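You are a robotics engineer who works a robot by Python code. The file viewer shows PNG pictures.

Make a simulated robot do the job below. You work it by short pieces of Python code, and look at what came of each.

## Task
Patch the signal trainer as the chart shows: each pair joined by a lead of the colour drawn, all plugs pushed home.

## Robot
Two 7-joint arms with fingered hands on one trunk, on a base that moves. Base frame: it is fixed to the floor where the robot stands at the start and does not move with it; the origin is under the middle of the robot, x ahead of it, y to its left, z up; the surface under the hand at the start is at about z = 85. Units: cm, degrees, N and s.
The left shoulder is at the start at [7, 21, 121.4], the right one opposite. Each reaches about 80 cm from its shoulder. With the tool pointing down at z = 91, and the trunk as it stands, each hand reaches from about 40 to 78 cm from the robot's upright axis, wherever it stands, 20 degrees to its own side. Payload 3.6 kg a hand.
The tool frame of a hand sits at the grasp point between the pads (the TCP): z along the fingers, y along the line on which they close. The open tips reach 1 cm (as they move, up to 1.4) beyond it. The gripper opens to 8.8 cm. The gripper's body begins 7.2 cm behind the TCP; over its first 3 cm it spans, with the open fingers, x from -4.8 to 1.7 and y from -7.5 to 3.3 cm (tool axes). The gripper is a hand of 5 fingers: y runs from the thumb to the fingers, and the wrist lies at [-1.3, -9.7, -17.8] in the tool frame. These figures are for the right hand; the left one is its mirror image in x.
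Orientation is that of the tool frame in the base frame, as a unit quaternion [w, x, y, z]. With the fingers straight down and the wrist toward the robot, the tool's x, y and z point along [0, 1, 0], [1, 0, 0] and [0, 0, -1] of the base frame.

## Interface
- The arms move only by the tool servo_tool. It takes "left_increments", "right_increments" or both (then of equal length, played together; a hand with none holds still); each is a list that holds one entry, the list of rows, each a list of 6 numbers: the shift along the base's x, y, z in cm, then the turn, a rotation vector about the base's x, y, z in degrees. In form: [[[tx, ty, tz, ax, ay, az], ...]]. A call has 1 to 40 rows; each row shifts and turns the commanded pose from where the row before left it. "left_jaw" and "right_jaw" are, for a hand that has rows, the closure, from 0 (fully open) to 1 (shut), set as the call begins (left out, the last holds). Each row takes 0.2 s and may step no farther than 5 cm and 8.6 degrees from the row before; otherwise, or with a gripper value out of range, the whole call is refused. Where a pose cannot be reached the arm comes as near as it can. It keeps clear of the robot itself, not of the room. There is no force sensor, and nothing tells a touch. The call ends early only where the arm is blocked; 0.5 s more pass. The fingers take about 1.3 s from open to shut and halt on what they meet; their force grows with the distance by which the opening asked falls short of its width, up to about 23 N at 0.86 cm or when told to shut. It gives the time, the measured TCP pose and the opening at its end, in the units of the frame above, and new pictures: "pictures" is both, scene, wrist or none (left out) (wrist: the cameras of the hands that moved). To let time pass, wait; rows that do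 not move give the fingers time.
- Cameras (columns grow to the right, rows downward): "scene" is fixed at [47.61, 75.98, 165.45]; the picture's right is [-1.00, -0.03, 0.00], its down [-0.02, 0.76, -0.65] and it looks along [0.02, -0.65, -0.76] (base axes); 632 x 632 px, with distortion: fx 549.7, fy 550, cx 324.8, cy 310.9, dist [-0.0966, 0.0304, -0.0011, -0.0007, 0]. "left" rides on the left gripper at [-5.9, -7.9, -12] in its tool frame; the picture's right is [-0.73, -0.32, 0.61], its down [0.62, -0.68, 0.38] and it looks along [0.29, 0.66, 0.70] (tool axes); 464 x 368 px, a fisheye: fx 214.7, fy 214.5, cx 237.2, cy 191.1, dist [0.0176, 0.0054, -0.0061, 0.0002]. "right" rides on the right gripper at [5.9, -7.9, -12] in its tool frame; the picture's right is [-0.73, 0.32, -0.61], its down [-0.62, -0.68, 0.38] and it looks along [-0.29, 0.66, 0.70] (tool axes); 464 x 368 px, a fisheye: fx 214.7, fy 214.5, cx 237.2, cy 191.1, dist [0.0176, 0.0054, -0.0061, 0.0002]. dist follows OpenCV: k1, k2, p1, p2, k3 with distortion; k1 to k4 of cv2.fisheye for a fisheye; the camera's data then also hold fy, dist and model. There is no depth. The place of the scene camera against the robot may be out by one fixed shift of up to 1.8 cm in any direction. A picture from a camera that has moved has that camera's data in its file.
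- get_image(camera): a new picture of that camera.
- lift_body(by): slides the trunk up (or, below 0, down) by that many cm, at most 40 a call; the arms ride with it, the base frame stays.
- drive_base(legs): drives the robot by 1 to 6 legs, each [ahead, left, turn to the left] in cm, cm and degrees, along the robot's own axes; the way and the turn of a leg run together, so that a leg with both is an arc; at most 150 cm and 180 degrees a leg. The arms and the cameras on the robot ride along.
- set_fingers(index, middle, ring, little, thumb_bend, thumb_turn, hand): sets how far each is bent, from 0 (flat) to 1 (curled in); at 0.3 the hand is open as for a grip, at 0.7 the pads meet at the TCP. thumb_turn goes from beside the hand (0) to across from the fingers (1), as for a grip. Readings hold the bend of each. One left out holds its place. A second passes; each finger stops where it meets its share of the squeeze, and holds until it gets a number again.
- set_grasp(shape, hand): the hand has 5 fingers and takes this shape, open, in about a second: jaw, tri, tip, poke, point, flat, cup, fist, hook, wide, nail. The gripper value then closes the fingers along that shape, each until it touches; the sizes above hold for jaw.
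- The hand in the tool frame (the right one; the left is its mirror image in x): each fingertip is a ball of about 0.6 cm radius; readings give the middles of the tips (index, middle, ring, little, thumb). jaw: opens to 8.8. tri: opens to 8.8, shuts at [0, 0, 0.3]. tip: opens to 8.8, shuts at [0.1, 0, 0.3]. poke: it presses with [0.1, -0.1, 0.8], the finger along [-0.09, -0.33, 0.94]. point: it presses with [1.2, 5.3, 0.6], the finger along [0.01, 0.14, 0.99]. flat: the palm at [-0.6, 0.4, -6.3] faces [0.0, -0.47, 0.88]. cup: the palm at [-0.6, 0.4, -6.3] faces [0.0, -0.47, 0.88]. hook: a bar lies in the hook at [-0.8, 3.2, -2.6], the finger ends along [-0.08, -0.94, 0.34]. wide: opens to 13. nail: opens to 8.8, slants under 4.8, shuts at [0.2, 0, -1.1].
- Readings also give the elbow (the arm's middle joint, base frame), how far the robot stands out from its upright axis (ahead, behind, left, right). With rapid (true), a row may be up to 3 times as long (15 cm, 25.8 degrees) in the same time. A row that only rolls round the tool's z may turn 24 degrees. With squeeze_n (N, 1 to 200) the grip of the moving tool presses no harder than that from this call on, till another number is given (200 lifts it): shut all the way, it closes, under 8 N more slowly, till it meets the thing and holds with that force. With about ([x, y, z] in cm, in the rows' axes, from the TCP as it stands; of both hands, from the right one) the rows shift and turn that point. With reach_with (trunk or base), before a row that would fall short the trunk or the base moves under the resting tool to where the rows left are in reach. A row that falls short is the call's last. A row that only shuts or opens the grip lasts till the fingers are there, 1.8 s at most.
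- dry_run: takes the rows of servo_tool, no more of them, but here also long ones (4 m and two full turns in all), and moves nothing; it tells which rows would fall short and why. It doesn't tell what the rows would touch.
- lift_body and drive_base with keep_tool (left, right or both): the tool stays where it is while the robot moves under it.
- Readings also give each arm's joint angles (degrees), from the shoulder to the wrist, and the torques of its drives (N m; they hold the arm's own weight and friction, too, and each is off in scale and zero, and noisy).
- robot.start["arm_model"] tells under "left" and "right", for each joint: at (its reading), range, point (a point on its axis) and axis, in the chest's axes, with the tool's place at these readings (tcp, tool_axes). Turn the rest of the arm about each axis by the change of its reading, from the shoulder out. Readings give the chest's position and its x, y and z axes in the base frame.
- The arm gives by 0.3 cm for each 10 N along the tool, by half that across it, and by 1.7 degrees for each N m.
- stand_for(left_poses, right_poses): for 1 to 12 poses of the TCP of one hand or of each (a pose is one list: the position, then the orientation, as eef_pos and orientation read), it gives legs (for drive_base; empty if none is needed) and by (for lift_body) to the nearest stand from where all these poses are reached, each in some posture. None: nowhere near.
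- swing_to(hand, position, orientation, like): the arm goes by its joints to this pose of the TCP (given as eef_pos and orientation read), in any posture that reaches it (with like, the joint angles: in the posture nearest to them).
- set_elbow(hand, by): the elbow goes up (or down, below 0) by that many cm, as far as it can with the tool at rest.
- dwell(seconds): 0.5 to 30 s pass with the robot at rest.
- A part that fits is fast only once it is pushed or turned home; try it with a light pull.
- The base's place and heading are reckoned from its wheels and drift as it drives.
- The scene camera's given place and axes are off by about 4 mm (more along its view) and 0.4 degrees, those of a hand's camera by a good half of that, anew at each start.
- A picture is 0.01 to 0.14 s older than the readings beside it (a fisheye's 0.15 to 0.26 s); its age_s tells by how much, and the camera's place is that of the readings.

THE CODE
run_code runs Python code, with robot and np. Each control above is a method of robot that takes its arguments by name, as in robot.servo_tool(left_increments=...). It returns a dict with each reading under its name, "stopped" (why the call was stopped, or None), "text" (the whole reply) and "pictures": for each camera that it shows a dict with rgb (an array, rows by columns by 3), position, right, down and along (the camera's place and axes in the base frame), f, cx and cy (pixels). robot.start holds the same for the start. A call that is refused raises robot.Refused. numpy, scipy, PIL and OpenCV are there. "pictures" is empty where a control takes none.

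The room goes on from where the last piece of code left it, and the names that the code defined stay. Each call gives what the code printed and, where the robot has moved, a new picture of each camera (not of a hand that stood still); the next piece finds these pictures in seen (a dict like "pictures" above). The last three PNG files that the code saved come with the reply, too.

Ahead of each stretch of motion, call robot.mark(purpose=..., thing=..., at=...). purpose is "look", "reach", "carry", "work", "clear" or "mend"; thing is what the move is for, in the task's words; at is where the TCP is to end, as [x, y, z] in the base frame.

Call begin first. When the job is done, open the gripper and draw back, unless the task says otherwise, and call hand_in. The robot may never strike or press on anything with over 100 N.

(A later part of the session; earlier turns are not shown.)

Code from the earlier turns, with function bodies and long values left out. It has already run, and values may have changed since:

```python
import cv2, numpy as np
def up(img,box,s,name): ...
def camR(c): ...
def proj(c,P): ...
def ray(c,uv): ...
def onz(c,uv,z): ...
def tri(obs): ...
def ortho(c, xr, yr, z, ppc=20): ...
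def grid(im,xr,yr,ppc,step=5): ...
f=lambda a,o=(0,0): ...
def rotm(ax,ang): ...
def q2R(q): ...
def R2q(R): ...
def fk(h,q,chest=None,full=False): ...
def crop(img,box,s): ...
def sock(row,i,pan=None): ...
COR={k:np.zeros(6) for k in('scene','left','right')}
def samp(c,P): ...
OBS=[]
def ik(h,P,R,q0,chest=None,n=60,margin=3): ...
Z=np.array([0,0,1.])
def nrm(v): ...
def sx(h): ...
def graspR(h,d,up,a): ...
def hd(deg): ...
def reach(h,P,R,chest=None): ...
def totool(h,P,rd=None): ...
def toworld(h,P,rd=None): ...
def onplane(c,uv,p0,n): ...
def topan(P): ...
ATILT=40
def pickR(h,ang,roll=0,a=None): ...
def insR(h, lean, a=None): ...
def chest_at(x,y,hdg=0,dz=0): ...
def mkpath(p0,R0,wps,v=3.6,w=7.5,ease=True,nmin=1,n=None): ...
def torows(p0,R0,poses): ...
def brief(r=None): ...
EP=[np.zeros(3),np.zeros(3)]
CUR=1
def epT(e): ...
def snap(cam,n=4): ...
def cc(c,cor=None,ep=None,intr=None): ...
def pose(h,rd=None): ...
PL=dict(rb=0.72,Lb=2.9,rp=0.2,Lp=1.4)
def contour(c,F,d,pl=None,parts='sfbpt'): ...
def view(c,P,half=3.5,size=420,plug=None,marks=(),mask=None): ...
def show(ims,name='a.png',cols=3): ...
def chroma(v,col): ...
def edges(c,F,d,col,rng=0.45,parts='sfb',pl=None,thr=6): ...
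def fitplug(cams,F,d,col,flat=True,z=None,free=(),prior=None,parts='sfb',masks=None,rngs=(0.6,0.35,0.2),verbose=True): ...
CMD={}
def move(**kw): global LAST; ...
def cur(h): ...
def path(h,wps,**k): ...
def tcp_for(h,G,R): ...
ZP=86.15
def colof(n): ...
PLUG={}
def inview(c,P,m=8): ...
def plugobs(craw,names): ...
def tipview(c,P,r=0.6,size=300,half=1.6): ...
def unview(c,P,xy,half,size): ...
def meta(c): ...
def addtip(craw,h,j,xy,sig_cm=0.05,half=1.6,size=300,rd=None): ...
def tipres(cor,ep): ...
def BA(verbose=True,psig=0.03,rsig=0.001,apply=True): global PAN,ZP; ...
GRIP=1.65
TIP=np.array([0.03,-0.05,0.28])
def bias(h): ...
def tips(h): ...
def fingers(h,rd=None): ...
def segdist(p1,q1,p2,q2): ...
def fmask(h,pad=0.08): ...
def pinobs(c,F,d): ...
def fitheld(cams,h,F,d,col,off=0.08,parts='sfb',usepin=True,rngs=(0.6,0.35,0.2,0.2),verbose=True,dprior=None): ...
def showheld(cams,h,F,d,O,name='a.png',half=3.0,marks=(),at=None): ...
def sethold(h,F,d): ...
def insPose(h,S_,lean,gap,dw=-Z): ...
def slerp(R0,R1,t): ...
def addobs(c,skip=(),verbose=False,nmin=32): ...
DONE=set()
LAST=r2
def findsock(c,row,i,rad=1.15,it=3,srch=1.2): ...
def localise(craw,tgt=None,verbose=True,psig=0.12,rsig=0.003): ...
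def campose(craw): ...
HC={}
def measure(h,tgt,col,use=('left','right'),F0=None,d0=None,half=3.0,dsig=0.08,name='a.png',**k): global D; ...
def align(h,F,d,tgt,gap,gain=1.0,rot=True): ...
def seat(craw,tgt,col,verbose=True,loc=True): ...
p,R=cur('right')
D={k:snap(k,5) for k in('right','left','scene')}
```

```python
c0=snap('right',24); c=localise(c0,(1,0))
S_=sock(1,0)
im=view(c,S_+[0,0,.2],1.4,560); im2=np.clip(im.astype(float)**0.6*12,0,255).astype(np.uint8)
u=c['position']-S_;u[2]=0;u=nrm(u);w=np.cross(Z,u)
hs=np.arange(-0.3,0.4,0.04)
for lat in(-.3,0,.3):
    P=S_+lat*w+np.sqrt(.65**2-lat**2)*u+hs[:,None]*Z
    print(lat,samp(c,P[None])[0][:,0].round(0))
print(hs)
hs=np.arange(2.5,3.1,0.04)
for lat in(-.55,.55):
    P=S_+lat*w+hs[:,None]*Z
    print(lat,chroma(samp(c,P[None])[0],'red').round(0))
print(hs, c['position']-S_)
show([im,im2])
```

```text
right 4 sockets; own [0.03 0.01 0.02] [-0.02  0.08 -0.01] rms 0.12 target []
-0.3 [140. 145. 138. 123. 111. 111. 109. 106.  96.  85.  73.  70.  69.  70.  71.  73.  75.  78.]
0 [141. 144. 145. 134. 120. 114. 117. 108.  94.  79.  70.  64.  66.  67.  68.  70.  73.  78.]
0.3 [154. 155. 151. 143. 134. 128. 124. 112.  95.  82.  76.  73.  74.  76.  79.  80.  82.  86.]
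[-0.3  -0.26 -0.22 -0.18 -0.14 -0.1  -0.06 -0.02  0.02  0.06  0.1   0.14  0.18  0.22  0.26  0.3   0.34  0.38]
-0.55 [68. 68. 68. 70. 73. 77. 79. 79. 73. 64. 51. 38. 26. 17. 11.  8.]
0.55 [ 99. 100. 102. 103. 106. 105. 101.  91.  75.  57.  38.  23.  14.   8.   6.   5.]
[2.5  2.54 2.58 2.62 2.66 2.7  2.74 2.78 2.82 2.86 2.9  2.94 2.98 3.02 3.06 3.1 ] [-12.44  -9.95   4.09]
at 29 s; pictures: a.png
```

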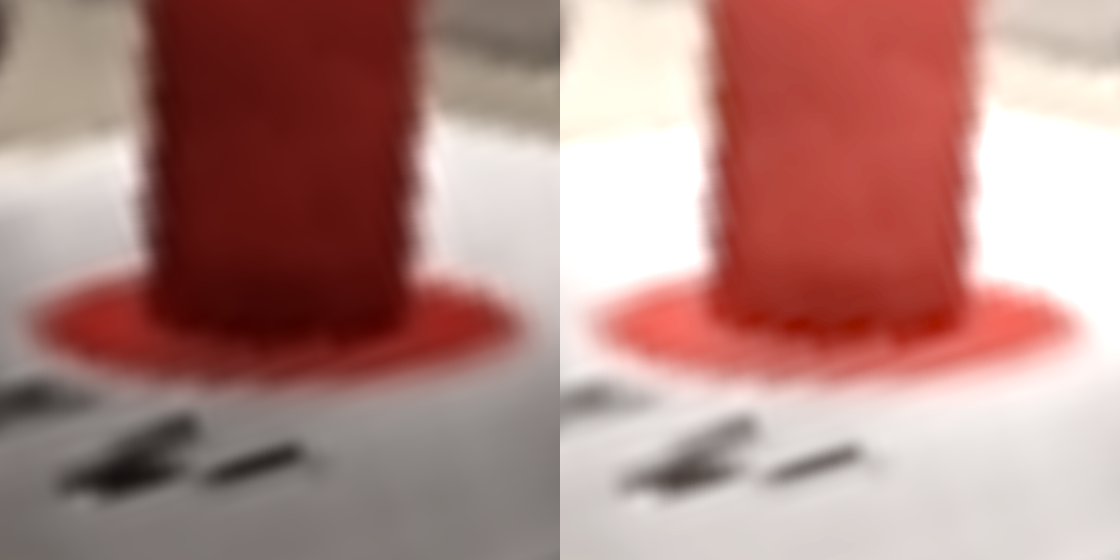

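```python
DONE.add((1,0)); PL['Lb']=2.72
cs,cl=cc(D['scene']),cc(D['left'])
Pc=np.array([62,10,94.])
show([view(cs,Pc,22,640),view(cl,Pc,22,640)],cols=2)
p_=onz(cs,(324.5,297.5),ZP)[0]
Ft_,dt_=fitplug([cs,cl],p_+1.35*hd(178),hd(178),'red',z=ZP)
Gt=Ft_-GRIP*dt_
ch=(np.array(LAST['chest position']),np.array(LAST['chest axes']).T)
for h in('right','left'):
  for a in(15,25,35):
    for hdg in(160,178,195):
        q,e=reach(h,Gt,pickR(h,hdg,0,a),ch); print(h,a,hdg,round(e,1),q.round(0))
```

```text
F [49.07  5.29 85.87] d [-1.0, -0.03, -0.0] hdg -178.3 {} n [38, 31] med px [0.11, 0.5] sd [0.02 0.04 0.  ] [1.51 0.18]
right 15 160 0.0 [ 53.  54. -70.  86. 108. -61. -49.]
right 15 178 0.0 [ 56.  48. -72.  77. 111. -74. -66.]
right 15 195 0.0 [ 71.  43. -93.  69. 123. -78. -84.]
right 25 160 0.0 [ 53.  49. -68.  75. 114. -71. -51.]
right 25 178 0.0 [ 67.  43. -89.  65. 125. -78. -69.]
right 25 195 0.0 [  87.   29. -133.   57.  156.  -78.  -95.]
right 35 160 0.0 [ 57.  45. -75.  63. 123. -78. -53.]
right 35 178 0.2 [  88.   27. -144.   52.   -6.   78.   93.]
right 35 195 2.2 [  90.   24. -144.   56.  -15.   78.   87.]
left 15 160 2.8 [ 69. -20. -89.  28. 114. -67. -67.]
left 15 178 0.4 [ 68. -20. -90.  28. 113. -60. -53.]
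left 15 195 0.0 [ 59. -11. -75.  48.  81. -55. -23.]
left 25 160 5.0 [ 62. -20. -65.  28.  90. -78. -62.]
left 25 178 11.2 [ 67. -17. -87.  25. 116. -67. -52.]
left 25 195 0.0 [ 61. -17. -72.  32.  95. -60. -34.]
left 35 160 6.8 [ 65. -20. -76.  24. 107. -78. -60.]
left 35 178 8.2 [ 66. -13. -88.  28. 123. -70. -48.]
left 35 195 1.0 [ 66. -20. -90.  20. 127. -61. -42.]
at 29 s; pictures: a.png
```

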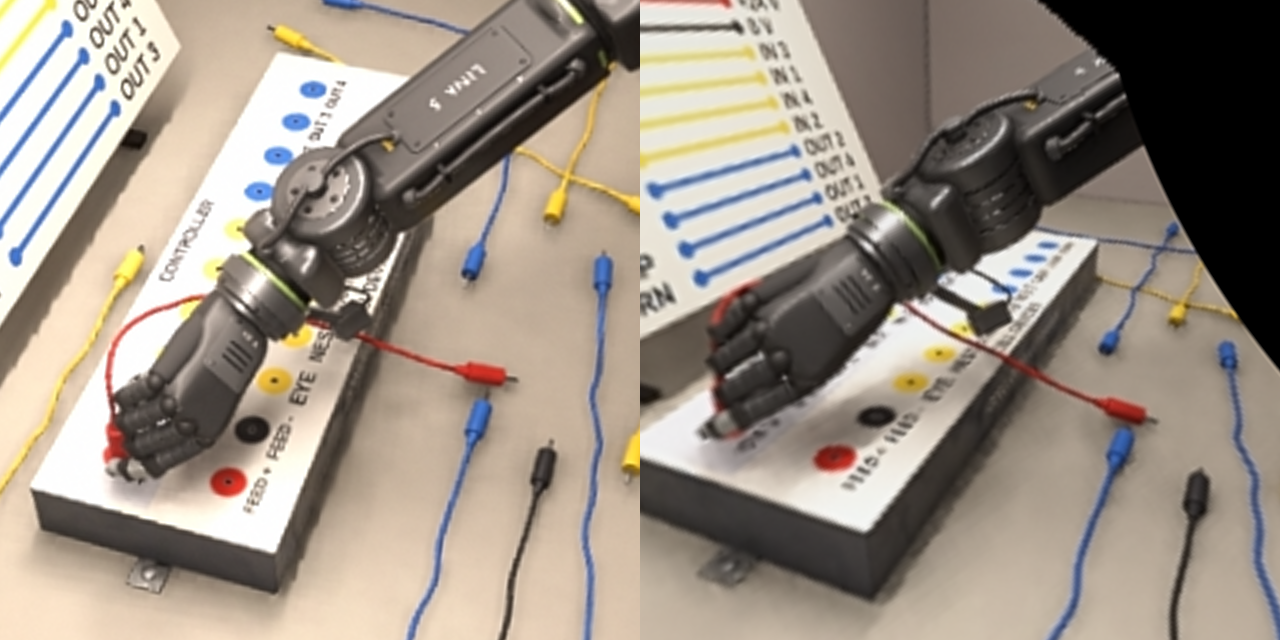

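```python
cs=localise(D['scene']);cl=localise(D['left'])
Ft_,dt_,O=fitheld([cs,cl],None,Ft_+[0,0,.1],nrm([-1,0,-.2]),'red',off=0.1)
showheld([cs,cl],None,Ft_,dt_,O,half=5)
```

```text
scene 8 sockets; own [-0.01  0.01 -0.02] [ 0.    0.01 -0.  ] rms 0.05 target []
left 7 sockets; own [-0.04 -0.01  0.  ] [-0.01 -0.04  0.08] rms 0.10 target []
F [49.35  5.36 85.83] d [-0.866, -0.314, -0.389] n [38, 38] med [0.12, 0.08] pin [[0.3, 0.4], [0.3, 0.1]] tip [np.float64(1.59), np.float64(1.66)] sd [0.08 0.37 0.31] [3.02 2.03] off [[-0.02, 0.0, -0.0], [0.02, -0.0, 0.0]]
at 29 s; pictures: a.png
```

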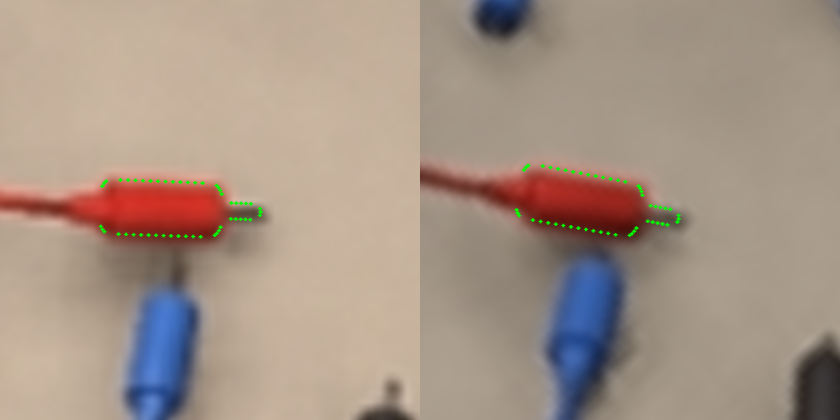

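```python
def pickPose(h,F,d,a=None,roll=0,deep=0.1,grip=None,yaw=0):
    a=ATILT if a is None else a; d=rotm(Z,np.radians(yaw))@d; G=F-(grip or GRIP)*d
    R=graspR(h,d,Z,a); up=nrm(Z-d*d[2]); up=np.cos(np.radians(roll))*up-np.sin(np.radians(roll))*R[:,1]
    R=graspR(h,d,up,a); return tcp_for(h,G-deep*up,R),R
GRIP=1.75
Pg,Rg=pickPose('left',Ft_+[0,0,.15],nrm([-.88,-.28,-.37]));print(Pg,Rg)
p,R=cur('right'); Rw=pickR('right',95)
pr=path('right',[(p+[-3,-.5,3.5],R),([66,15,103],slerp(R,Rw,.3)),([61,-11,104],Rw)])
pl_=path('left',[([53,22,99],slerp(cur('left')[1],Rg,.6)),(Pg+[0,0,6],Rg)])
print(len(pr),len(pl_))
pl2=[cur('left')]*max(0,len(pr)+3-len(pl_))+pl_
move(right=pr,left=pl2,dry=True)
move(right=pr,left=pl2+mkpath(*pl2[-1],[(Pg,Rg)]),dry=True)
```

```text
[51.06  5.85 86.79] [[ 0.91  0.3  -0.3 ]
 [ 0.29 -0.95 -0.09]
 [-0.31  0.   -0.95]]
20 13
dry: 23 rows; left hand would fall short: row 15, 16, 17, 18, 19, 20, 21, 22, 23 (row 15: joint 1, 2 at its end (1 is at the shoulder); short by 1.3 cm and 2.0 degrees; the last pose is in reach with the trunk moved by 5.0 cm; with reach_with the robot looks for a place from which the rows are in reach)
left fingertips at the last pose, as now bent (base frame): [[51.3, 2.9, 92.6], [52.4, 6.0, 96.4], [53.8, 6.7, 96.6], [54.8, 7.2, 96.9], [50.0, 7.3, 92.7]]
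right fingertips at the last pose, as now bent (base frame): [[63.0, -11.2, 104.0], [60.5, -14.7, 106.8], [60.5, -16.3, 106.5], [60.5, -17.3, 106.3], [58.4, -11.6, 104.0]]
dry: 27 rows; left hand would fall short: row 15, 16, 17, 18, 19, 20, 21, 22, 23, 24, 25, 26, 27 (row 15: joint 1, 2 at its end (1 is at the shoulder); short by 1.3 cm and 2.0 degrees; another posture of the arm reaches the last pose; with reach_with the robot looks for a place from which the rows are in reach)
left fingertips at the last pose, as now bent (base frame): [[51.3, 2.9, 86.6], [52.4, 6.0, 90.4], [53.8, 6.7, 90.6], [54.8, 7.2, 90.9], [50.0, 7.3, 86.7]]
right fingertips at the last pose, as now bent (base frame): [[63.0, -11.2, 104.0], [60.5, -14.7, 106.8], [60.5, -16.3, 106.5], [60.5, -17.3, 106.3], [58.4, -11.6, 104.0]]
at 29 s; pictures: scene
```

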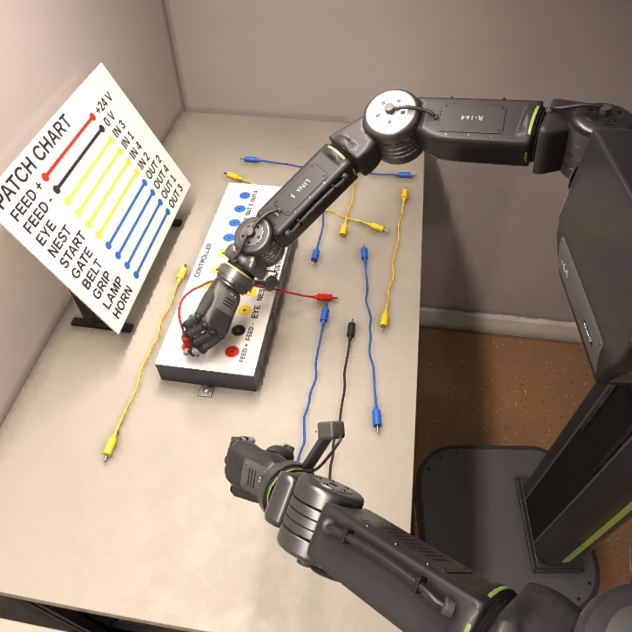

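```python
def chest(): 
    R,t=epT(EP[CUR]); return R@np.array(LAST['chest position'])+t,R@np.array(LAST['chest axes']).T
q0=np.array(LAST['left_joint angles'])
for Pt,Rt in(([53,20,102],slerp(cur('left')[1],Rg,.6)),([52,12,100],slerp(cur('left')[1],Rg,.85))):
  for seed in([70,10,-85,70,80,-50,-20],[90,20,-110,70,100,-50,-30],[60,20,-60,80,100,-50,-30]):
    q1,e=ik('left',np.array(Pt),Rt,seed,chest()); print(Pt,q1.round(0),round(e,2))
    print('   ',[fk('left',q0+(q1-q0)*t,chest())[0].round(0).tolist() for t in np.linspace(0,1,7)])
```

```text
[53, 20, 102] [ 72.  25. -75.  95.  85. -52.  24.] 0.0
    [[57.0, 44.0, 100.0], [57.0, 60.0, 103.0], [54.0, 66.0, 100.0], [54.0, 61.0, 96.0], [56.0, 48.0, 95.0], [56.0, 32.0, 98.0], [53.0, 20.0, 102.0]]
[53, 20, 102] [  95.   25. -104.   95.  106.  -31.   21.] 0.01
    [[57.0, 44.0, 100.0], [57.0, 61.0, 103.0], [55.0, 66.0, 100.0], [56.0, 59.0, 97.0], [58.0, 43.0, 98.0], [56.0, 27.0, 102.0], [53.0, 20.0, 102.0]]
[53, 20, 102] [ 70.  25. -72.  95.  83. -55.  24.] 0.01
    [[57.0, 44.0, 100.0], [56.0, 60.0, 102.0], [54.0, 66.0, 100.0], [53.0, 61.0, 96.0], [56.0, 48.0, 95.0], [56.0, 32.0, 98.0], [53.0, 20.0, 102.0]]
[52, 12, 100] [ 74.   8. -77.  78.  89. -57.   6.] 0.0
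    [[57.0, 44.0, 100.0], [57.0, 63.0, 102.0], [53.0, 69.0, 97.0], [54.0, 62.0, 91.0], [57.0, 44.0, 90.0], [57.0, 25.0, 95.0], [52.0, 12.0, 100.0]]
[52, 12, 100] [  89.    9. -100.   78.  111.  -40.    3.] 0.0
    [[57.0, 44.0, 100.0], [57.0, 63.0, 102.0], [54.0, 69.0, 97.0], [56.0, 59.0, 92.0], [59.0, 39.0, 93.0], [56.0, 21.0, 99.0], [52.0, 12.0, 100.0]]
[52, 12, 100] [ 72.   8. -75.  78.  87. -58.   6.] 0.0
    [[57.0, 44.0, 100.0], [57.0, 63.0, 102.0], [53.0, 70.0, 97.0], [54.0, 62.0, 91.0], [57.0, 44.0, 90.0], [57.0, 25.0, 95.0], [52.0, 12.0, 100.0]]
at 29 s; pictures: none, as the robot has not moved
```

```python
def swing(h,P,R,like=None):
    global LAST
    Rz,t=epT(EP[CUR]); k={} if like is None else dict(like=[float(x) for x in like])
    LAST=robot.swing_to(hand=h,position=(Rz.T@(np.array(P)-t)).tolist(),orientation=[float(x) for x in R2q(Rz.T@R)],**k)
    CMD[h]=(np.array(P,float),R) if LAST['stopped'] is None else None
    print(h,'swung to',pose(h)[0],LAST[h+'_joint angles'],LAST['stopped'])
robot.mark(purpose="clear",thing="red plug in +24 V",at=[61,-11,104])
move(right=pr)
robot.mark(purpose="reach",thing="red lead's free plug",at=Pg.tolist())
swing('left',[53,20,102],slerp(cur('left')[1],Rg,.6),[80,25,-85,95,92,-45,23]); brief()
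```

```text
right n 20 at [ 60.87 -10.84 104.13] err [-0.13  0.16  0.13] [ 0.32  0.21 -0.02] open 3.47 elbow [23.79, -21.54, 125.87] stopped None
left swung to [ 53.05  19.88 101.94] [79.8, 26.9, -84.6, 95.2, 90.5, -45.2, 25.0] None
t 39.3 stopped None base [3.2, 27.05, 0.2] chest z 121.39
left [52.91, 19.26, 101.94] open 3.41 q [79.8, 26.9, -84.6, 95.2, 90.5, -45.2, 25.0] elbow [38.51, 59.44, 116.82]
right [60.48, -11.39, 104.12] open 3.47 q [115.8, 66.6, -136.9, 73.0, -18.3, 44.4, 157.0] elbow [24.05, -21.76, 125.48]
at 39 s; pictures: scene, right, left
```

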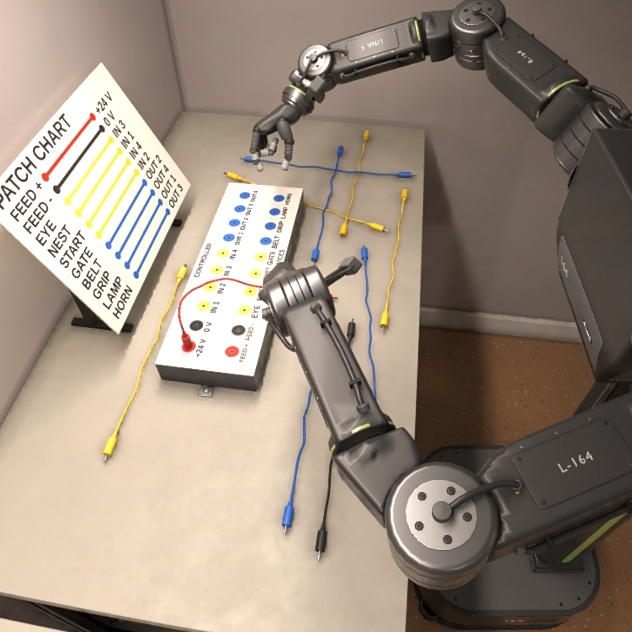

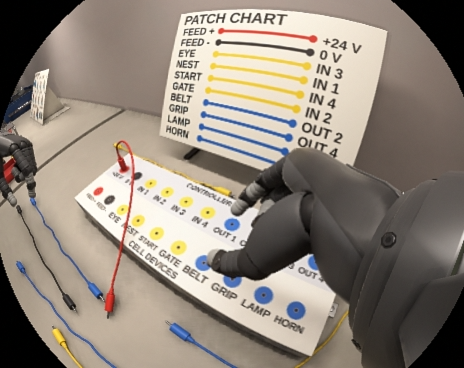

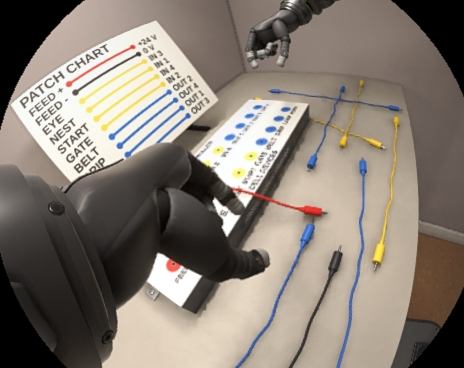

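```python
D={k:snap(k,5) for k in('left','right')}
for k in D: o=addobs(D[k]);OBS.append(o)
BA(psig=0.07,rsig=0.002,verbose=True)
cams=[localise(D[k]) for k in D]
Ft_,dt_,O=fitheld(cams,None,Ft_,dt_,'red',off=0.06)
showheld(cams,None,Ft_,dt_,O,half=4)
Fb,db=fitplug(cams,*PLUG['blueAR'],'blue'); Fk,dk=fitplug(cams,*PLUG['blackR'],'black')
Pg,Rg=pickPose('left',Ft_,dt_,deep=0.15);print(Pg,Rg)
pp=path('left',[(Pg+[0,1.5,8],Rg),(Pg+[0,0,2.5],Rg)])
move(left=pp+mkpath(*pp[-1],[(Pg,Rg)]),dry=True)
```

```text
pan [67.22  0.86 90.07] -6.381 [4.608, 7.611] sd [0.08 0.08 0.06] zplug 85.84 +- 0.06
scene [-1.18  0.3   0.26] [-0.2   0.21  0.03] sd [0.17 0.1  0.14]
left [0.   0.1  0.42] [-0.24  0.01 -0.03] sd [0.05 0.05 0.08]
right [ 0.09 -0.07 -0.24] [-0.19  0.05 -0.04] sd [0.04 0.04 0.07]
ep [[0.23, 0.61, 0.06]]
rms [0.5, 0.5, 0.7, 0.5, 0.8, 0.7, 0.4, 0.6, 1.2, 3.9, 0.8, 0.5] tips [[-0.8, -0.5], [0.1, -0.1], [1.0, -0.2], [0.2, -0.5]]
per [0.   0.02 0.15 0.05 0.07 0.16 0.02 0.16 0.06 0.07 0.14 0.07] [0.   0.03 0.03 0.08 0.11 0.21 0.03 0.02 0.14 0.12 0.03 0.06]
left 12 sockets; own [-0.05 -0.12  0.19] [0.02 0.02 0.03] rms 0.06 target []
right 16 sockets; own [-0.05  0.03  0.07] [-0.07 -0.02  0.03] rms 0.05 target []
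F [49.3   5.46 85.8 ] d [-0.895, -0.264, -0.359] n [38, 38] med [0.2, 0.19] pin [[-0.0, 0.1], [0.0, -0.1]] tip [np.float64(1.41), np.float64(1.49)] sd [0.05 0.05 0.08] [0.68 0.89] off [[-0.01, -0.0, -0.0], [0.01, 0.0, 0.0]]
F [50.27  8.56 85.81] d [-0.131, -0.991, 0.0] hdg -97.5 {} n [38, 38] med px [0.12, 0.16] sd [0.02 0.03 0.04] [0.69 0.18]
F [45.28 11.94 85.66] d [-0.111, -0.994, 0.0] hdg -96.4 {} n [38, 38] med px [0.07, 0.06] sd [0.02 0.02 0.03] [0.59 0.17]
[51.05  5.92 86.54] [[ 0.91  0.28 -0.31]
 [ 0.27 -0.96 -0.09]
 [-0.33  0.   -0.95]]
dry: 9 rows; every row is in reach
at 39 s; pictures: scene, a.png
```

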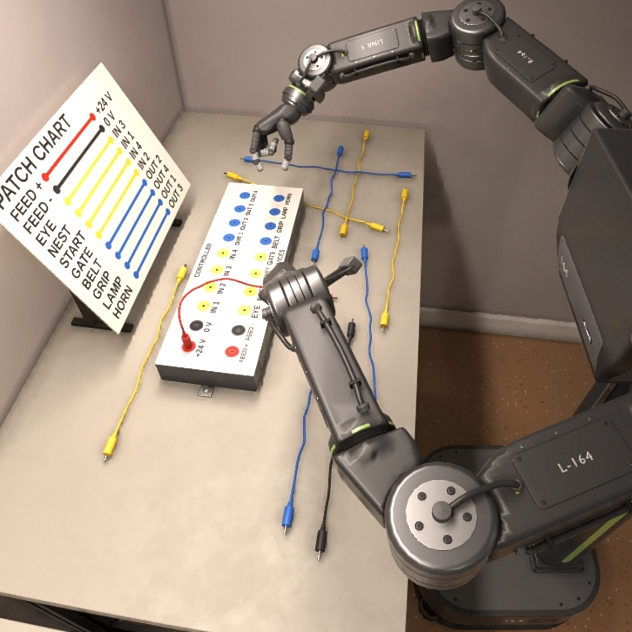

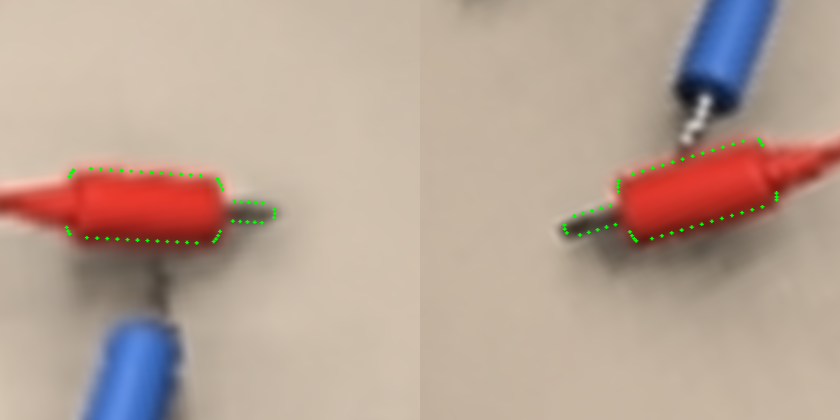

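```python
PL['Lb']=2.68
def toolpos(h):
    """best estimate of the tool pose from the hand's own camera"""
    p,R=campose(D[h]); c=cc(D[h]); return p,R
pp=path('left',[(Pg+[0,1.5,8],Rg),(Pg+[0,0,1.8],Rg)])
move(left=pp,left_jaw=0.70); brief()
D={k:snap(k,4) for k in('left','right')}
cams=[localise(D[k]) for k in D]
F,d,O=fitheld(cams,'left',Ft_,dt_,'red',off=0.06)
print(tips('left'),F-GRIP*d)
showheld(cams,'left',F,d,O,half=4,marks=tips('left'),at=F-GRIP*d)
```

```text
left n 8 at [51.16  5.94 88.36] err [0.11 0.03 0.02] [ 0.02  0.2  -0.07] open 2.54 elbow [38.15, 40.09, 110.55] stopped None
t 41.5 stopped None base [3.2, 27.05, 0.2] chest z 121.41
left [50.93, 5.35, 88.36] open 2.54 q [68.4, -8.9, -87.0, 50.3, 100.0, -50.7, -20.3] elbow [38.15, 40.09, 110.55]
right [60.49, -11.39, 104.13] open 3.47 q [116.1, 66.6, -137.0, 73.2, -18.5, 44.3, 157.2] elbow [24.05, -21.76, 125.48]
left 6 sockets; own [-0.05 -0.13 -0.02] [0.08 0.06 0.02] rms 0.04 target []
right 16 sockets; own [-0.04  0.03  0.07] [-0.07 -0.01  0.03] rms 0.05 target []
F [49.29  5.49 85.75] d [-0.889, -0.282, -0.36] n [29, 29] med [0.14, 0.21] pin [[-0.3, 0.7], [0.2, -0.0]] tip [np.float64(1.48), np.float64(1.41)] sd [0.05 0.05 0.09] [0.7  1.15] off [[0.03, 0.01, 0.01], [-0.03, -0.01, -0.01]]
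  in tool [-0.95 -0.09  3.1 ] [-0.763, 0.02, 0.646] a=40.3
[[51.65  3.98 88.06]
 [50.57  7.86 88.15]] [50.85  5.98 86.38]
at 42 s; pictures: scene, left, a.png
```

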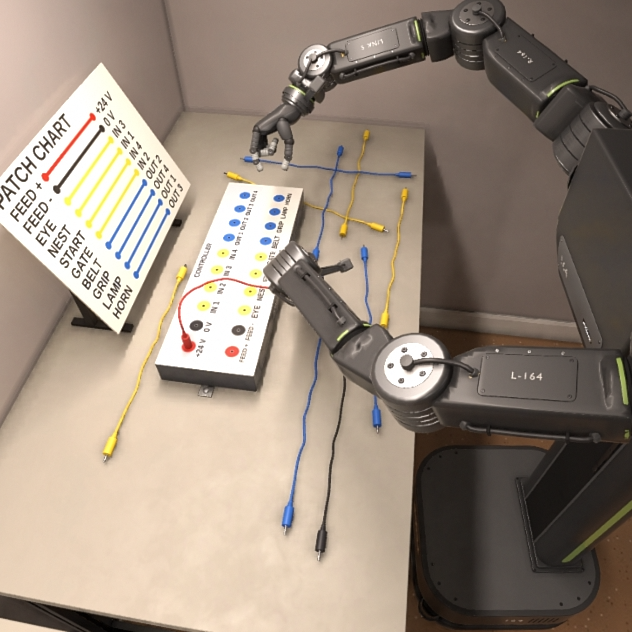

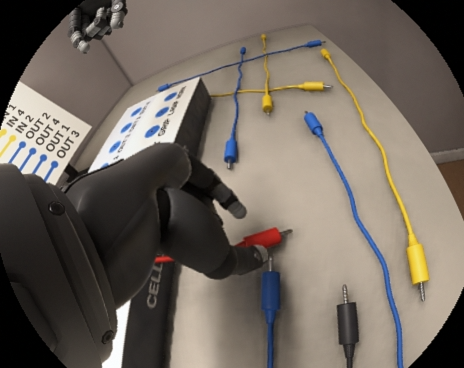

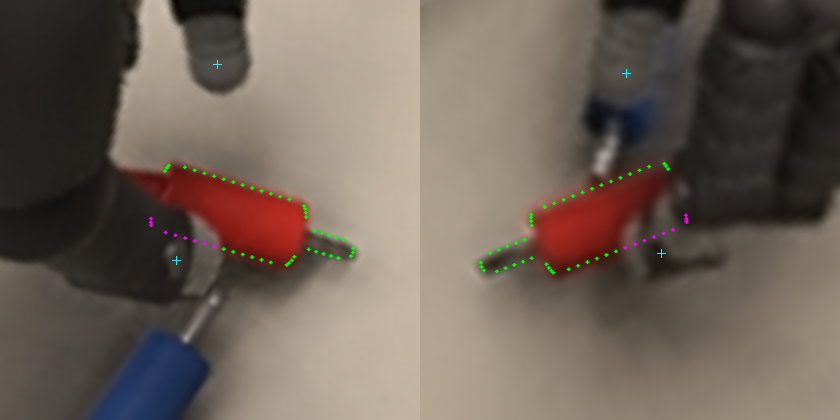

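```python
def ownshift(h): return cc(D[h])['position']-cc(D[h],COR[h])['position']
def finalPick(h,F,d,deep=0.12,side=0.0,grip=None,useown=True):
    G=F-(grip or GRIP)*d; up=nrm(Z-d*d[2]); p,R=cur(h)
    mid=toworld(h,TIP*[sx(h),1,1])+(ownshift(h)*0.5 if useown else 0)
    return p+(G-deep*up+side*R[:,1]-mid),R
P1,R1=finalPick('left',F,d,0.15,0.25)
move(left=path('left',[(P1,R1)],v=0.8),left_jaw=0.73); print(tips('left'))
move(left=[(P1-0.2*R1[:,1],R1)],left_jaw=1.0); print(tips('left'),LAST['left_fingertips'][::4])
D={k:snap(k,4) for k in('left','right')}
cams=[localise(D[k]) for k in D]
F,d,O=fitheld(cams,'left',F,d,'red',off=0.06)
showheld(cams,'left',F,d,O,half=4,marks=tips('left'),at=F-GRIP*d)
```

```text
left n 4 at [51.11  5.71 86.49] err [ 0.12 -0.05  0.07] [ 0.02  0.2  -0.07] open 2.43 elbow [37.56, 39.27, 109.68] stopped None
[[51.49  3.94 86.2 ]
 [50.58  7.37 86.3 ]]
left n 1 at [51.1  6.  86.4] err [ 0.17  0.04 -0.02] [ 0.03  0.09 -0.07] open 0.95 elbow [37.68, 39.69, 109.49] stopped None
[[51.15  4.86 86.05]
 [50.63  7.17 86.08]] [[-0.14, 1.11, 0.42], [-0.01, -1.25, 0.34]]
left 8 sockets; own [-0.09  0.04 -0.09] [ 0.02 -0.   -0.03] rms 0.04 target []
right 15 sockets; own [-0.06  0.02  0.07] [-0.08 -0.01  0.03] rms 0.07 target []
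F [49.25  5.43 85.83] d [-0.898, -0.251, -0.363] n [29, 27] med [0.17, 0.13] pin [[-0.9, 0.5], [-0.0, -0.1]] tip [np.float64(1.45), np.float64(1.46)] sd [0.05 0.06 0.09] [0.7  1.03] off [[0.02, 0.02, 0.01], [-0.02, -0.02, -0.01]]
  in tool [-1.64  0.03  1.17] [-0.762, -0.012, 0.647] a=40.3
at 44 s; pictures: scene, left, a.png
```

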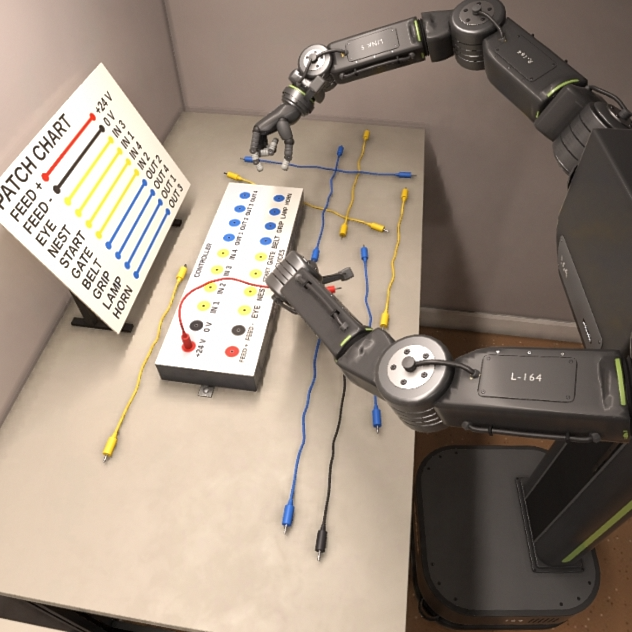

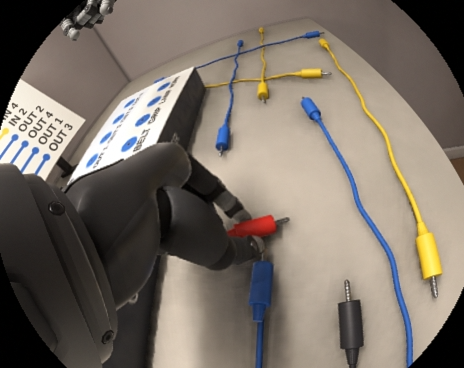

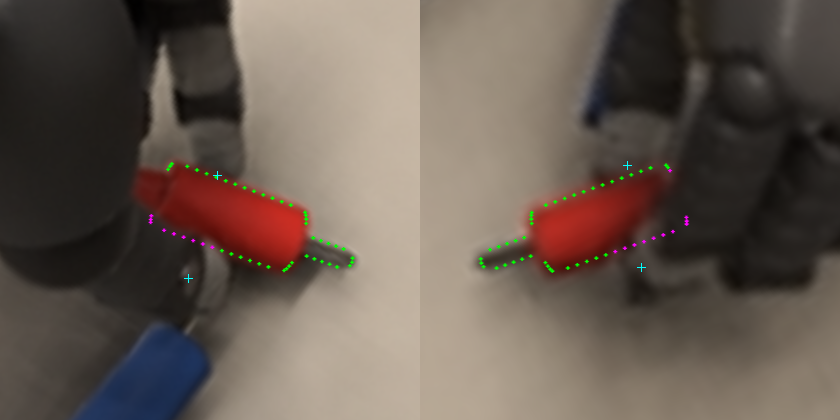

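```python
def setHC(h,F,d):
    p,R=campose(D[h]); HC[h]=((F-p)@R,d@R); sethold(h,F,d)
setHC('left',F,d)
Ph,Rh=insPose('left',sock(0,0),168,1.5);p,R=cur('left')
pl_=path('left',[(p+[0.3,0.5,4],R),([55,20,99],slerp(R,Rh,.45)),([62,27,99],slerp(R,Rh,.85)),(Ph+[0,.3,1.8],Rh),(Ph,Rh)])
pr=path('right',[([56,-6,100],pickR('right',85))]); pr=[cur('right')]*(len(pl_)-len(pr))+pr
if move(left=pl_,right=pr,dry=True):
    robot.mark(purpose="carry",thing="red plug to FEED +",at=Ph.tolist())
    move(left=pl_,right=pr); brief()
    F,d=measure('left',(0,0),'red')
```

```text
dry: 14 rows; right hand would fall short: row 13, 14 (row 13: joint 3, 7 at its end (1 is at the shoulder); short by 0.7 cm and 1.0 degrees; another posture of the arm reaches the last pose; with reach_with the robot looks for a place from which the rows are in reach)
left fingertips at the last pose, as now bent (base frame): [[65.6, 21.7, 94.8], [62.9, 22.2, 98.4], [63.5, 22.4, 99.8], [63.7, 22.4, 100.8], [66.0, 21.3, 95.4]]
right fingertips at the last pose, as now bent (base frame): [[58.0, -6.6, 100.0], [55.0, -9.6, 102.8], [54.7, -11.1, 102.5], [54.5, -12.1, 102.3], [53.4, -6.2, 100.1]]
at 44 s; pictures: scene, left
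```

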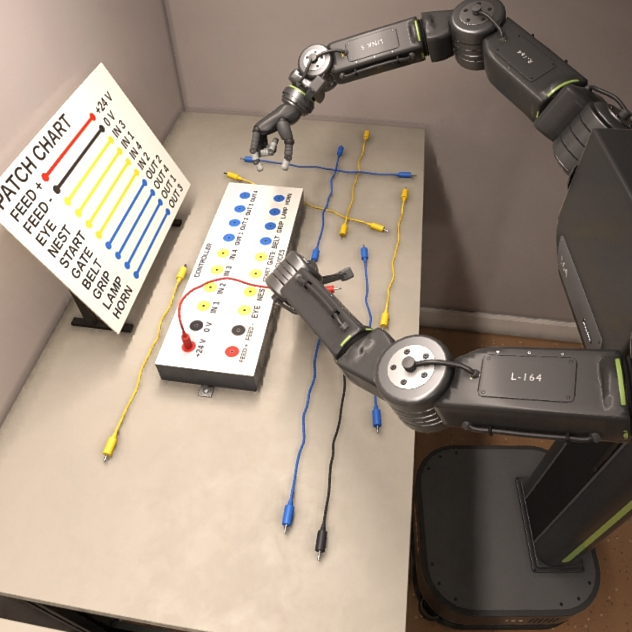

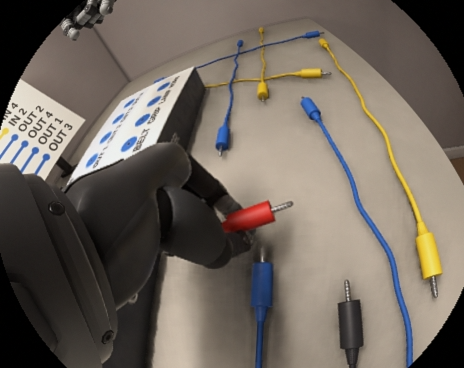

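```python
LAST=robot.dwell(seconds=0.5); brief(); print(LAST['left_fingertips'][::4],LAST['left_bend'])
D={k:snap(k,4) for k in('left','right')}
cams=[localise(D[k]) for k in D]
show([view(c,F-GRIP*d+[0,0,.7],4,500,marks=tips('left')) for c in cams])
```

```text
t 44.8 stopped None base [3.2, 27.05, 0.2] chest z 121.41
left [50.85, 5.43, 86.38] open 0.5 q [66.0, -10.0, -86.8, 47.5, 99.5, -49.9, -22.9] elbow [37.26, 39.96, 109.53]
right [60.49, -11.4, 104.12] open 3.47 q [116.0, 66.6, -137.0, 73.2, -18.5, 44.3, 157.2] elbow [24.05, -21.76, 125.48]
[[-0.3, -1.08, -0.44], [0.4, 0.53, -0.43]] [0.77, 1.0, 1.0, 1.0, 0.77, 1.0]
left 8 sockets; own [-0.07  0.06 -0.13] [ 0.04  0.05 -0.02] rms 0.05 target []
right 16 sockets; own [-0.04  0.03  0.07] [-0.08 -0.05  0.03] rms 0.11 target []
at 45 s; pictures: scene, a.png
```

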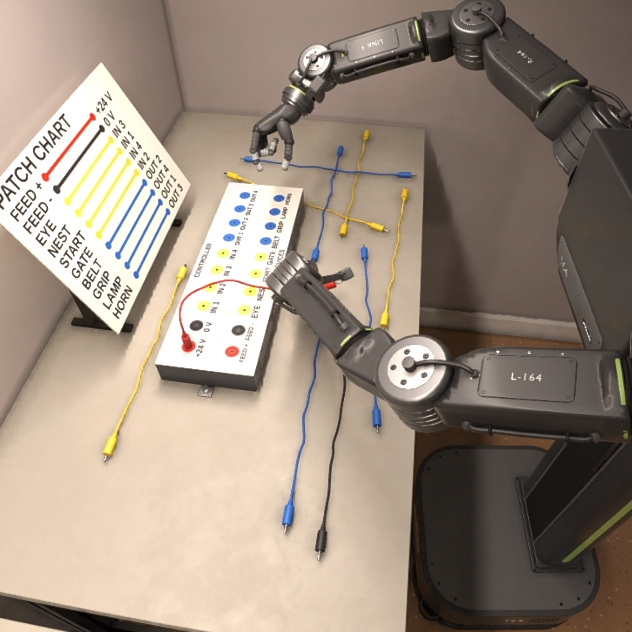

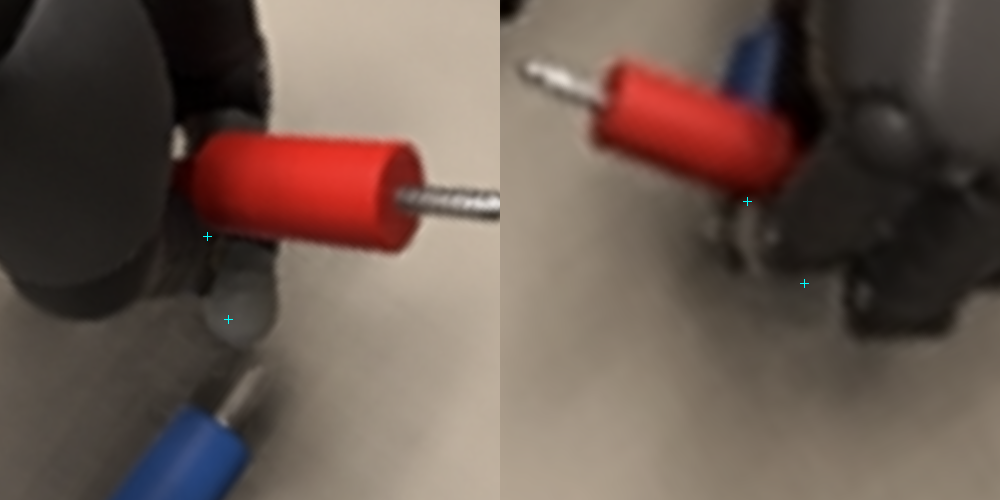

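```python
robot.mark(purpose="mend",thing="red lead's free plug, pinch again",at=cur('left')[0].tolist())
p,R=cur('left')
move(left=[(p+[0,-.1,.1],R),(p+[0,-.2,.25],R),(p+[0,-.2,.35],R)]+[(p+[0,-.2,.35],R)]*4,left_jaw=0.68); print(tips('left'))
D={k:snap(k,4) for k in('left','right')}
cams=[localise(D[k]) for k in D]
F,d,O=fitheld(cams,'left',F,d,'red',off=0.06,rngs=(.9,.6,.35,.2))
showheld(cams,'left',F,d,O,half=4,marks=tips('left'),at=F-GRIP*d)
```

```text
left n 7 at [51.08  5.6  86.71] err [ 0.15 -0.16 -0.06] [ 0.03  0.09 -0.07] open 2.96 elbow [37.63, 39.44, 109.44] stopped None
[[51.56  3.7  86.43]
 [50.36  7.59 86.46]]
left 8 sockets; own [-0.   -0.02 -0.05] [ 0.07 -0.07  0.05] rms 0.03 target []
right 15 sockets; own [-0.05  0.04  0.08] [-0.06 -0.03  0.02] rms 0.06 target []
F [48.59  5.26 85.86] d [-0.931, -0.249, -0.267] n [23, 27] med [0.22, 0.18] pin [[2.1, 1.5], [0.3, -0.2]] tip [None, np.float64(1.98)] sd [0.1  0.05 0.09] [0.83 1.33] off [[0.33, 0.01, 0.0], [-0.02, -0.01, -0.0]]
  in tool [-2.07 -0.37  1.62] [-0.823, -0.023, 0.567] a=34.6
at 46 s; pictures: scene, left, a.png
```

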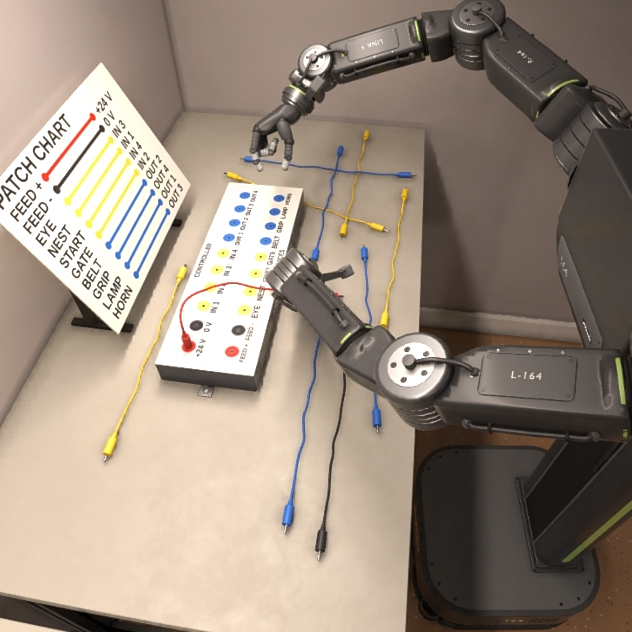

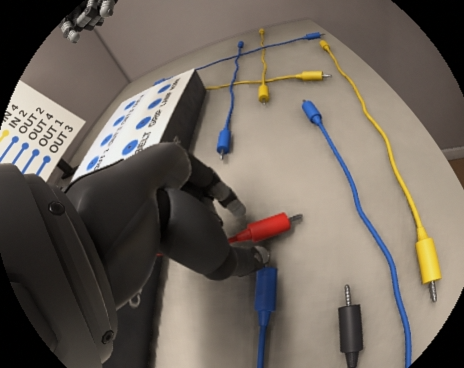

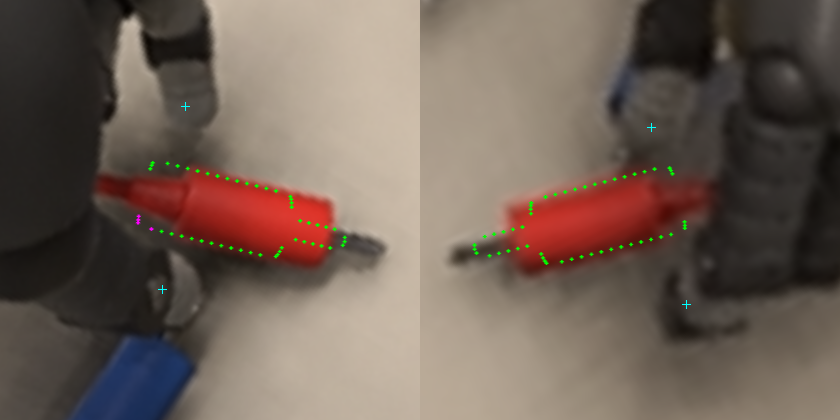

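```python
def score(cams,chs,F,d,masks=None):
    s=0
    for j,(c,ch) in enumerate(zip(cams,chs)):
        X,uv,n,tag=contour(c,F,d,None,'sfb'); k=max(1.2,0.22*c['f']/np.linalg.norm(F-c['position']))
        q=np.stack([uv-k*n,uv+k*n]).astype(np.float32); v=cv2.remap(ch,q[...,0],q[...,1],cv2.INTER_LINEAR)
        g=(v[0]-v[1])*np.where(tag=='s',1,1.5)
        s+=g.mean()
    return s
def coarse(cams,F,d,col,r=1.2,ang=12,flat=False,n=500,seed=0):
    rng=np.random.default_rng(seed)
    chs=[cv2.GaussianBlur(chroma(c['f32'],col),(0,0),0.8) for c in cams]
    x=np.zeros(5);e1=nrm(np.cross(d,Z if abs(d[2])<.8 else [1,0,0]));e2=np.cross(d,e1)
    def un(x):
        d2=nrm(d+x[3]*e1+x[4]*e2); return F-1.3*d+x[:3]+1.3*d2,d2
    sg=np.r_[r,r,0 if flat else r*.6,np.radians(ang),0 if flat else np.radians(ang)]*.6
    for it in range(5):
        Xs=x+rng.normal(size=(n//5*(2 if it==0 else 1),5))*sg; Xs[0]=x
        sc=np.array([score(cams,chs,*un(xx)) for xx in Xs]); top=Xs[np.argsort(-sc)[:8]]
        x=top[0]; sg=np.maximum(top.std(0)*1.1,sg*.35)
    return un(x)
F,d=coarse(cams,F,d,'red')
F,d,O=fitheld(cams,'left',F,d,'red',off=0.06,rngs=(.35,.25,.2))
showheld(cams,'left',F,d,O,half=4,marks=tips('left'),at=F-GRIP*d)
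print(tips('left'),F-GRIP*d,ownshift('left'))
```

```text
F [48.2   5.11 85.8 ] d [-0.925, -0.263, -0.275] n [38, 38] med [0.13, 0.15] pin [[-0.1, -0.0], [0.0, -0.1]] tip [np.float64(1.44), np.float64(1.5)] sd [0.05 0.05 0.08] [0.46 0.79] off [[-0.01, 0.02, 0.01], [0.01, -0.02, -0.01]]
  in tool [-2.44 -0.34  1.81] [-0.819, -0.008, 0.574] a=35.0
[[51.56  3.7  86.43]
 [50.36  7.59 86.46]] [49.82  5.57 86.28] [-0.01  0.01  0.05]
at 46 s; pictures: a.png
```

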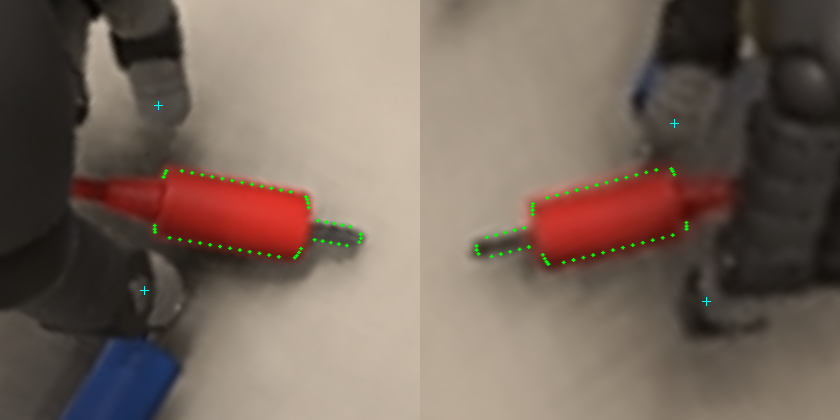

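```python
TIP=np.array([0.06,-0.06,0.32])
P1,R1=finalPick('left',F,d,0.0,0.0)
move(left=path('left',[(P1,R1)],v=0.6),left_jaw=0.72); print(tips('left'))
G=F-GRIP*d; print('mid-G',toworld('left',TIP*[-1,1,1])-G)
def grab(h,F,d,col,use=('left','right'),jaw=1.0,show_=True):
    global D
    move(**{h:[cur(h)],h+'_jaw':jaw})
    D={k:snap(k,4) for k in use}; cams=[localise(D[k],verbose=False) for k in D]
    F,d,O=fitheld(cams,h,F,d,col,off=0.06); setHC(h,F,d); gripinfo(h)
    if show_:showheld(cams,h,F,d,O,half=3.5,marks=tips(h),at=F-GRIP*d)
    return F,d
def gripinfo(h):
    Ft,dt=HC[h]; t=np.array(LAST[h+'_fingertips'])[[0,4]]; m=t.mean(0); n=nrm(Z-dt*dt[2])
    print('  grip: tips',t.tolist(),'along %.2f'%((Ft-m)@dt),'past axis %.2f'%((m-Ft)@n),'opening',LAST[h+'_opening'])
F,d=grab('left',F,d,'red')
```

```text
left n 4 at [49.93  5.61 86.49] err [ 0.08 -0.09 -0.1 ] [ 0.03  0.09 -0.07] open 2.42 elbow [37.47, 40.38, 109.37] stopped None
[[50.37  3.83 86.13]
 [49.35  7.36 86.3 ]]
mid-G [-0.06  0.06 -0.07]
left n 1 at [49.98  5.64 86.74] err [ 0.13 -0.06  0.15] [-0.08  0.07 -0.05] open 0.74 elbow [37.78, 40.21, 109.35] stopped None
F [48.1   5.37 85.74] d [-0.969, -0.246, -0.033] n [19, 18] med [0.07, 0.13] pin [[-0.1, 0.1], [-0.1, -0.0]] tip [np.float64(1.52), np.float64(1.62)] sd [0.05 0.05 0.09] [0.84 1.5 ] off [[0.0, 0.01, 0.0], [-0.0, -0.01, -0.0]]
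  in tool [-1.45 -0.27  1.56] [-0.933, -0.037, 0.357] a=20.9
  grip: tips [[-0.21, 0.21, 0.04], [-0.1, -0.68, 0.12]] along 1.73 past axis -1.13 opening 0.74
at 49 s; pictures: scene, left, a.png
```

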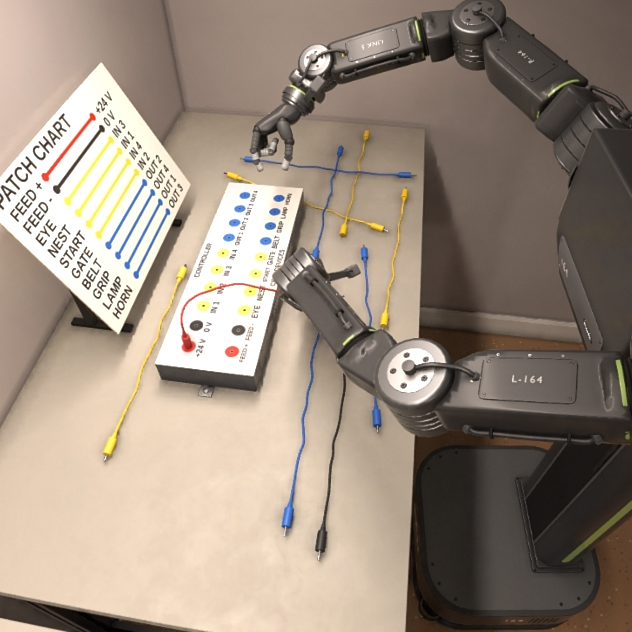

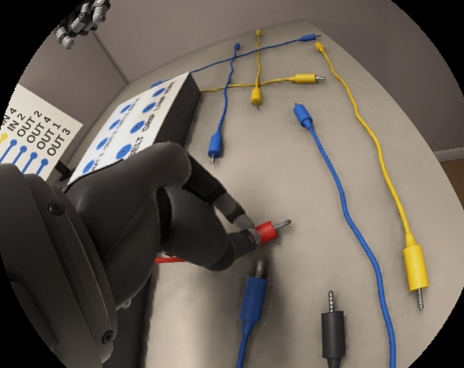

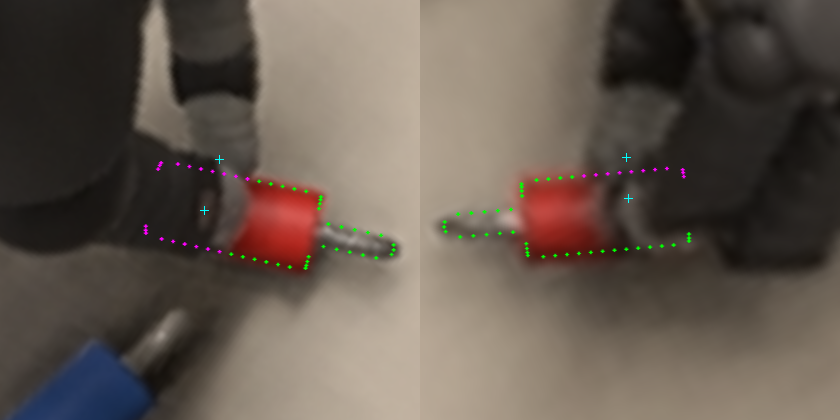

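```python
p,R=cur('left')
move(left=[(p+[0,0,.05],R)]*5,left_jaw=0.72); print(tips('left'),LAST['left_fingertips'][::4])
D={k:snap(k,5) for k in('left','right')}
cams=[localise(D[k]) for k in D]
F,d=coarse(cams,F,d,'red',r=.7)
F,d,O=fitheld(cams,'left',F,d,'red',off=0.06,rngs=(.35,.25,.2))
showheld(cams,'left',F,d,O,half=3.5,marks=tips('left'),at=F-GRIP*d)
print(tips('left'),F-GRIP*d,ownshift('left'))
show([view(cams[1],F-5*d,9,600),view(cams[0],F-3*d,9,600)],'b.png')
```

```text
left n 5 at [50.04  5.56 86.6 ] err [ 0.19 -0.14 -0.04] [ 0.03  0.09 -0.07] open 2.58 elbow [37.62, 40.35, 109.43] stopped None
[[50.46  3.8  86.3 ]
 [49.44  7.42 86.37]] [[0.01, 1.81, 0.31], [0.03, -1.95, 0.24]]
left 8 sockets; own [-0.   -0.2   0.05] [0.07 0.03 0.04] rms 0.04 target []
right 16 sockets; own [-0.05  0.04  0.07] [-0.05 -0.02  0.02] rms 0.05 target []
F [47.89  5.32 85.75] d [-0.943, -0.217, -0.252] n [33, 34] med [0.15, 0.15] pin [[-0.1, 0.2], [0.0, -0.0]] tip [np.float64(1.45), np.float64(1.47)] sd [0.05 0.05 0.08] [0.5  0.85] off [[-0.01, 0.0, 0.0], [0.01, -0.0, -0.0]]
  in tool [-1.73 -0.37  1.5 ] [-0.831, -0.057, 0.554] a=33.6
[[50.46  3.8  86.3 ]
 [49.44  7.42 86.37]] [49.54  5.7  86.19] [-0.04 -0.19  0.08]
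at 51 s; pictures: scene, left, a.png, b.png
```

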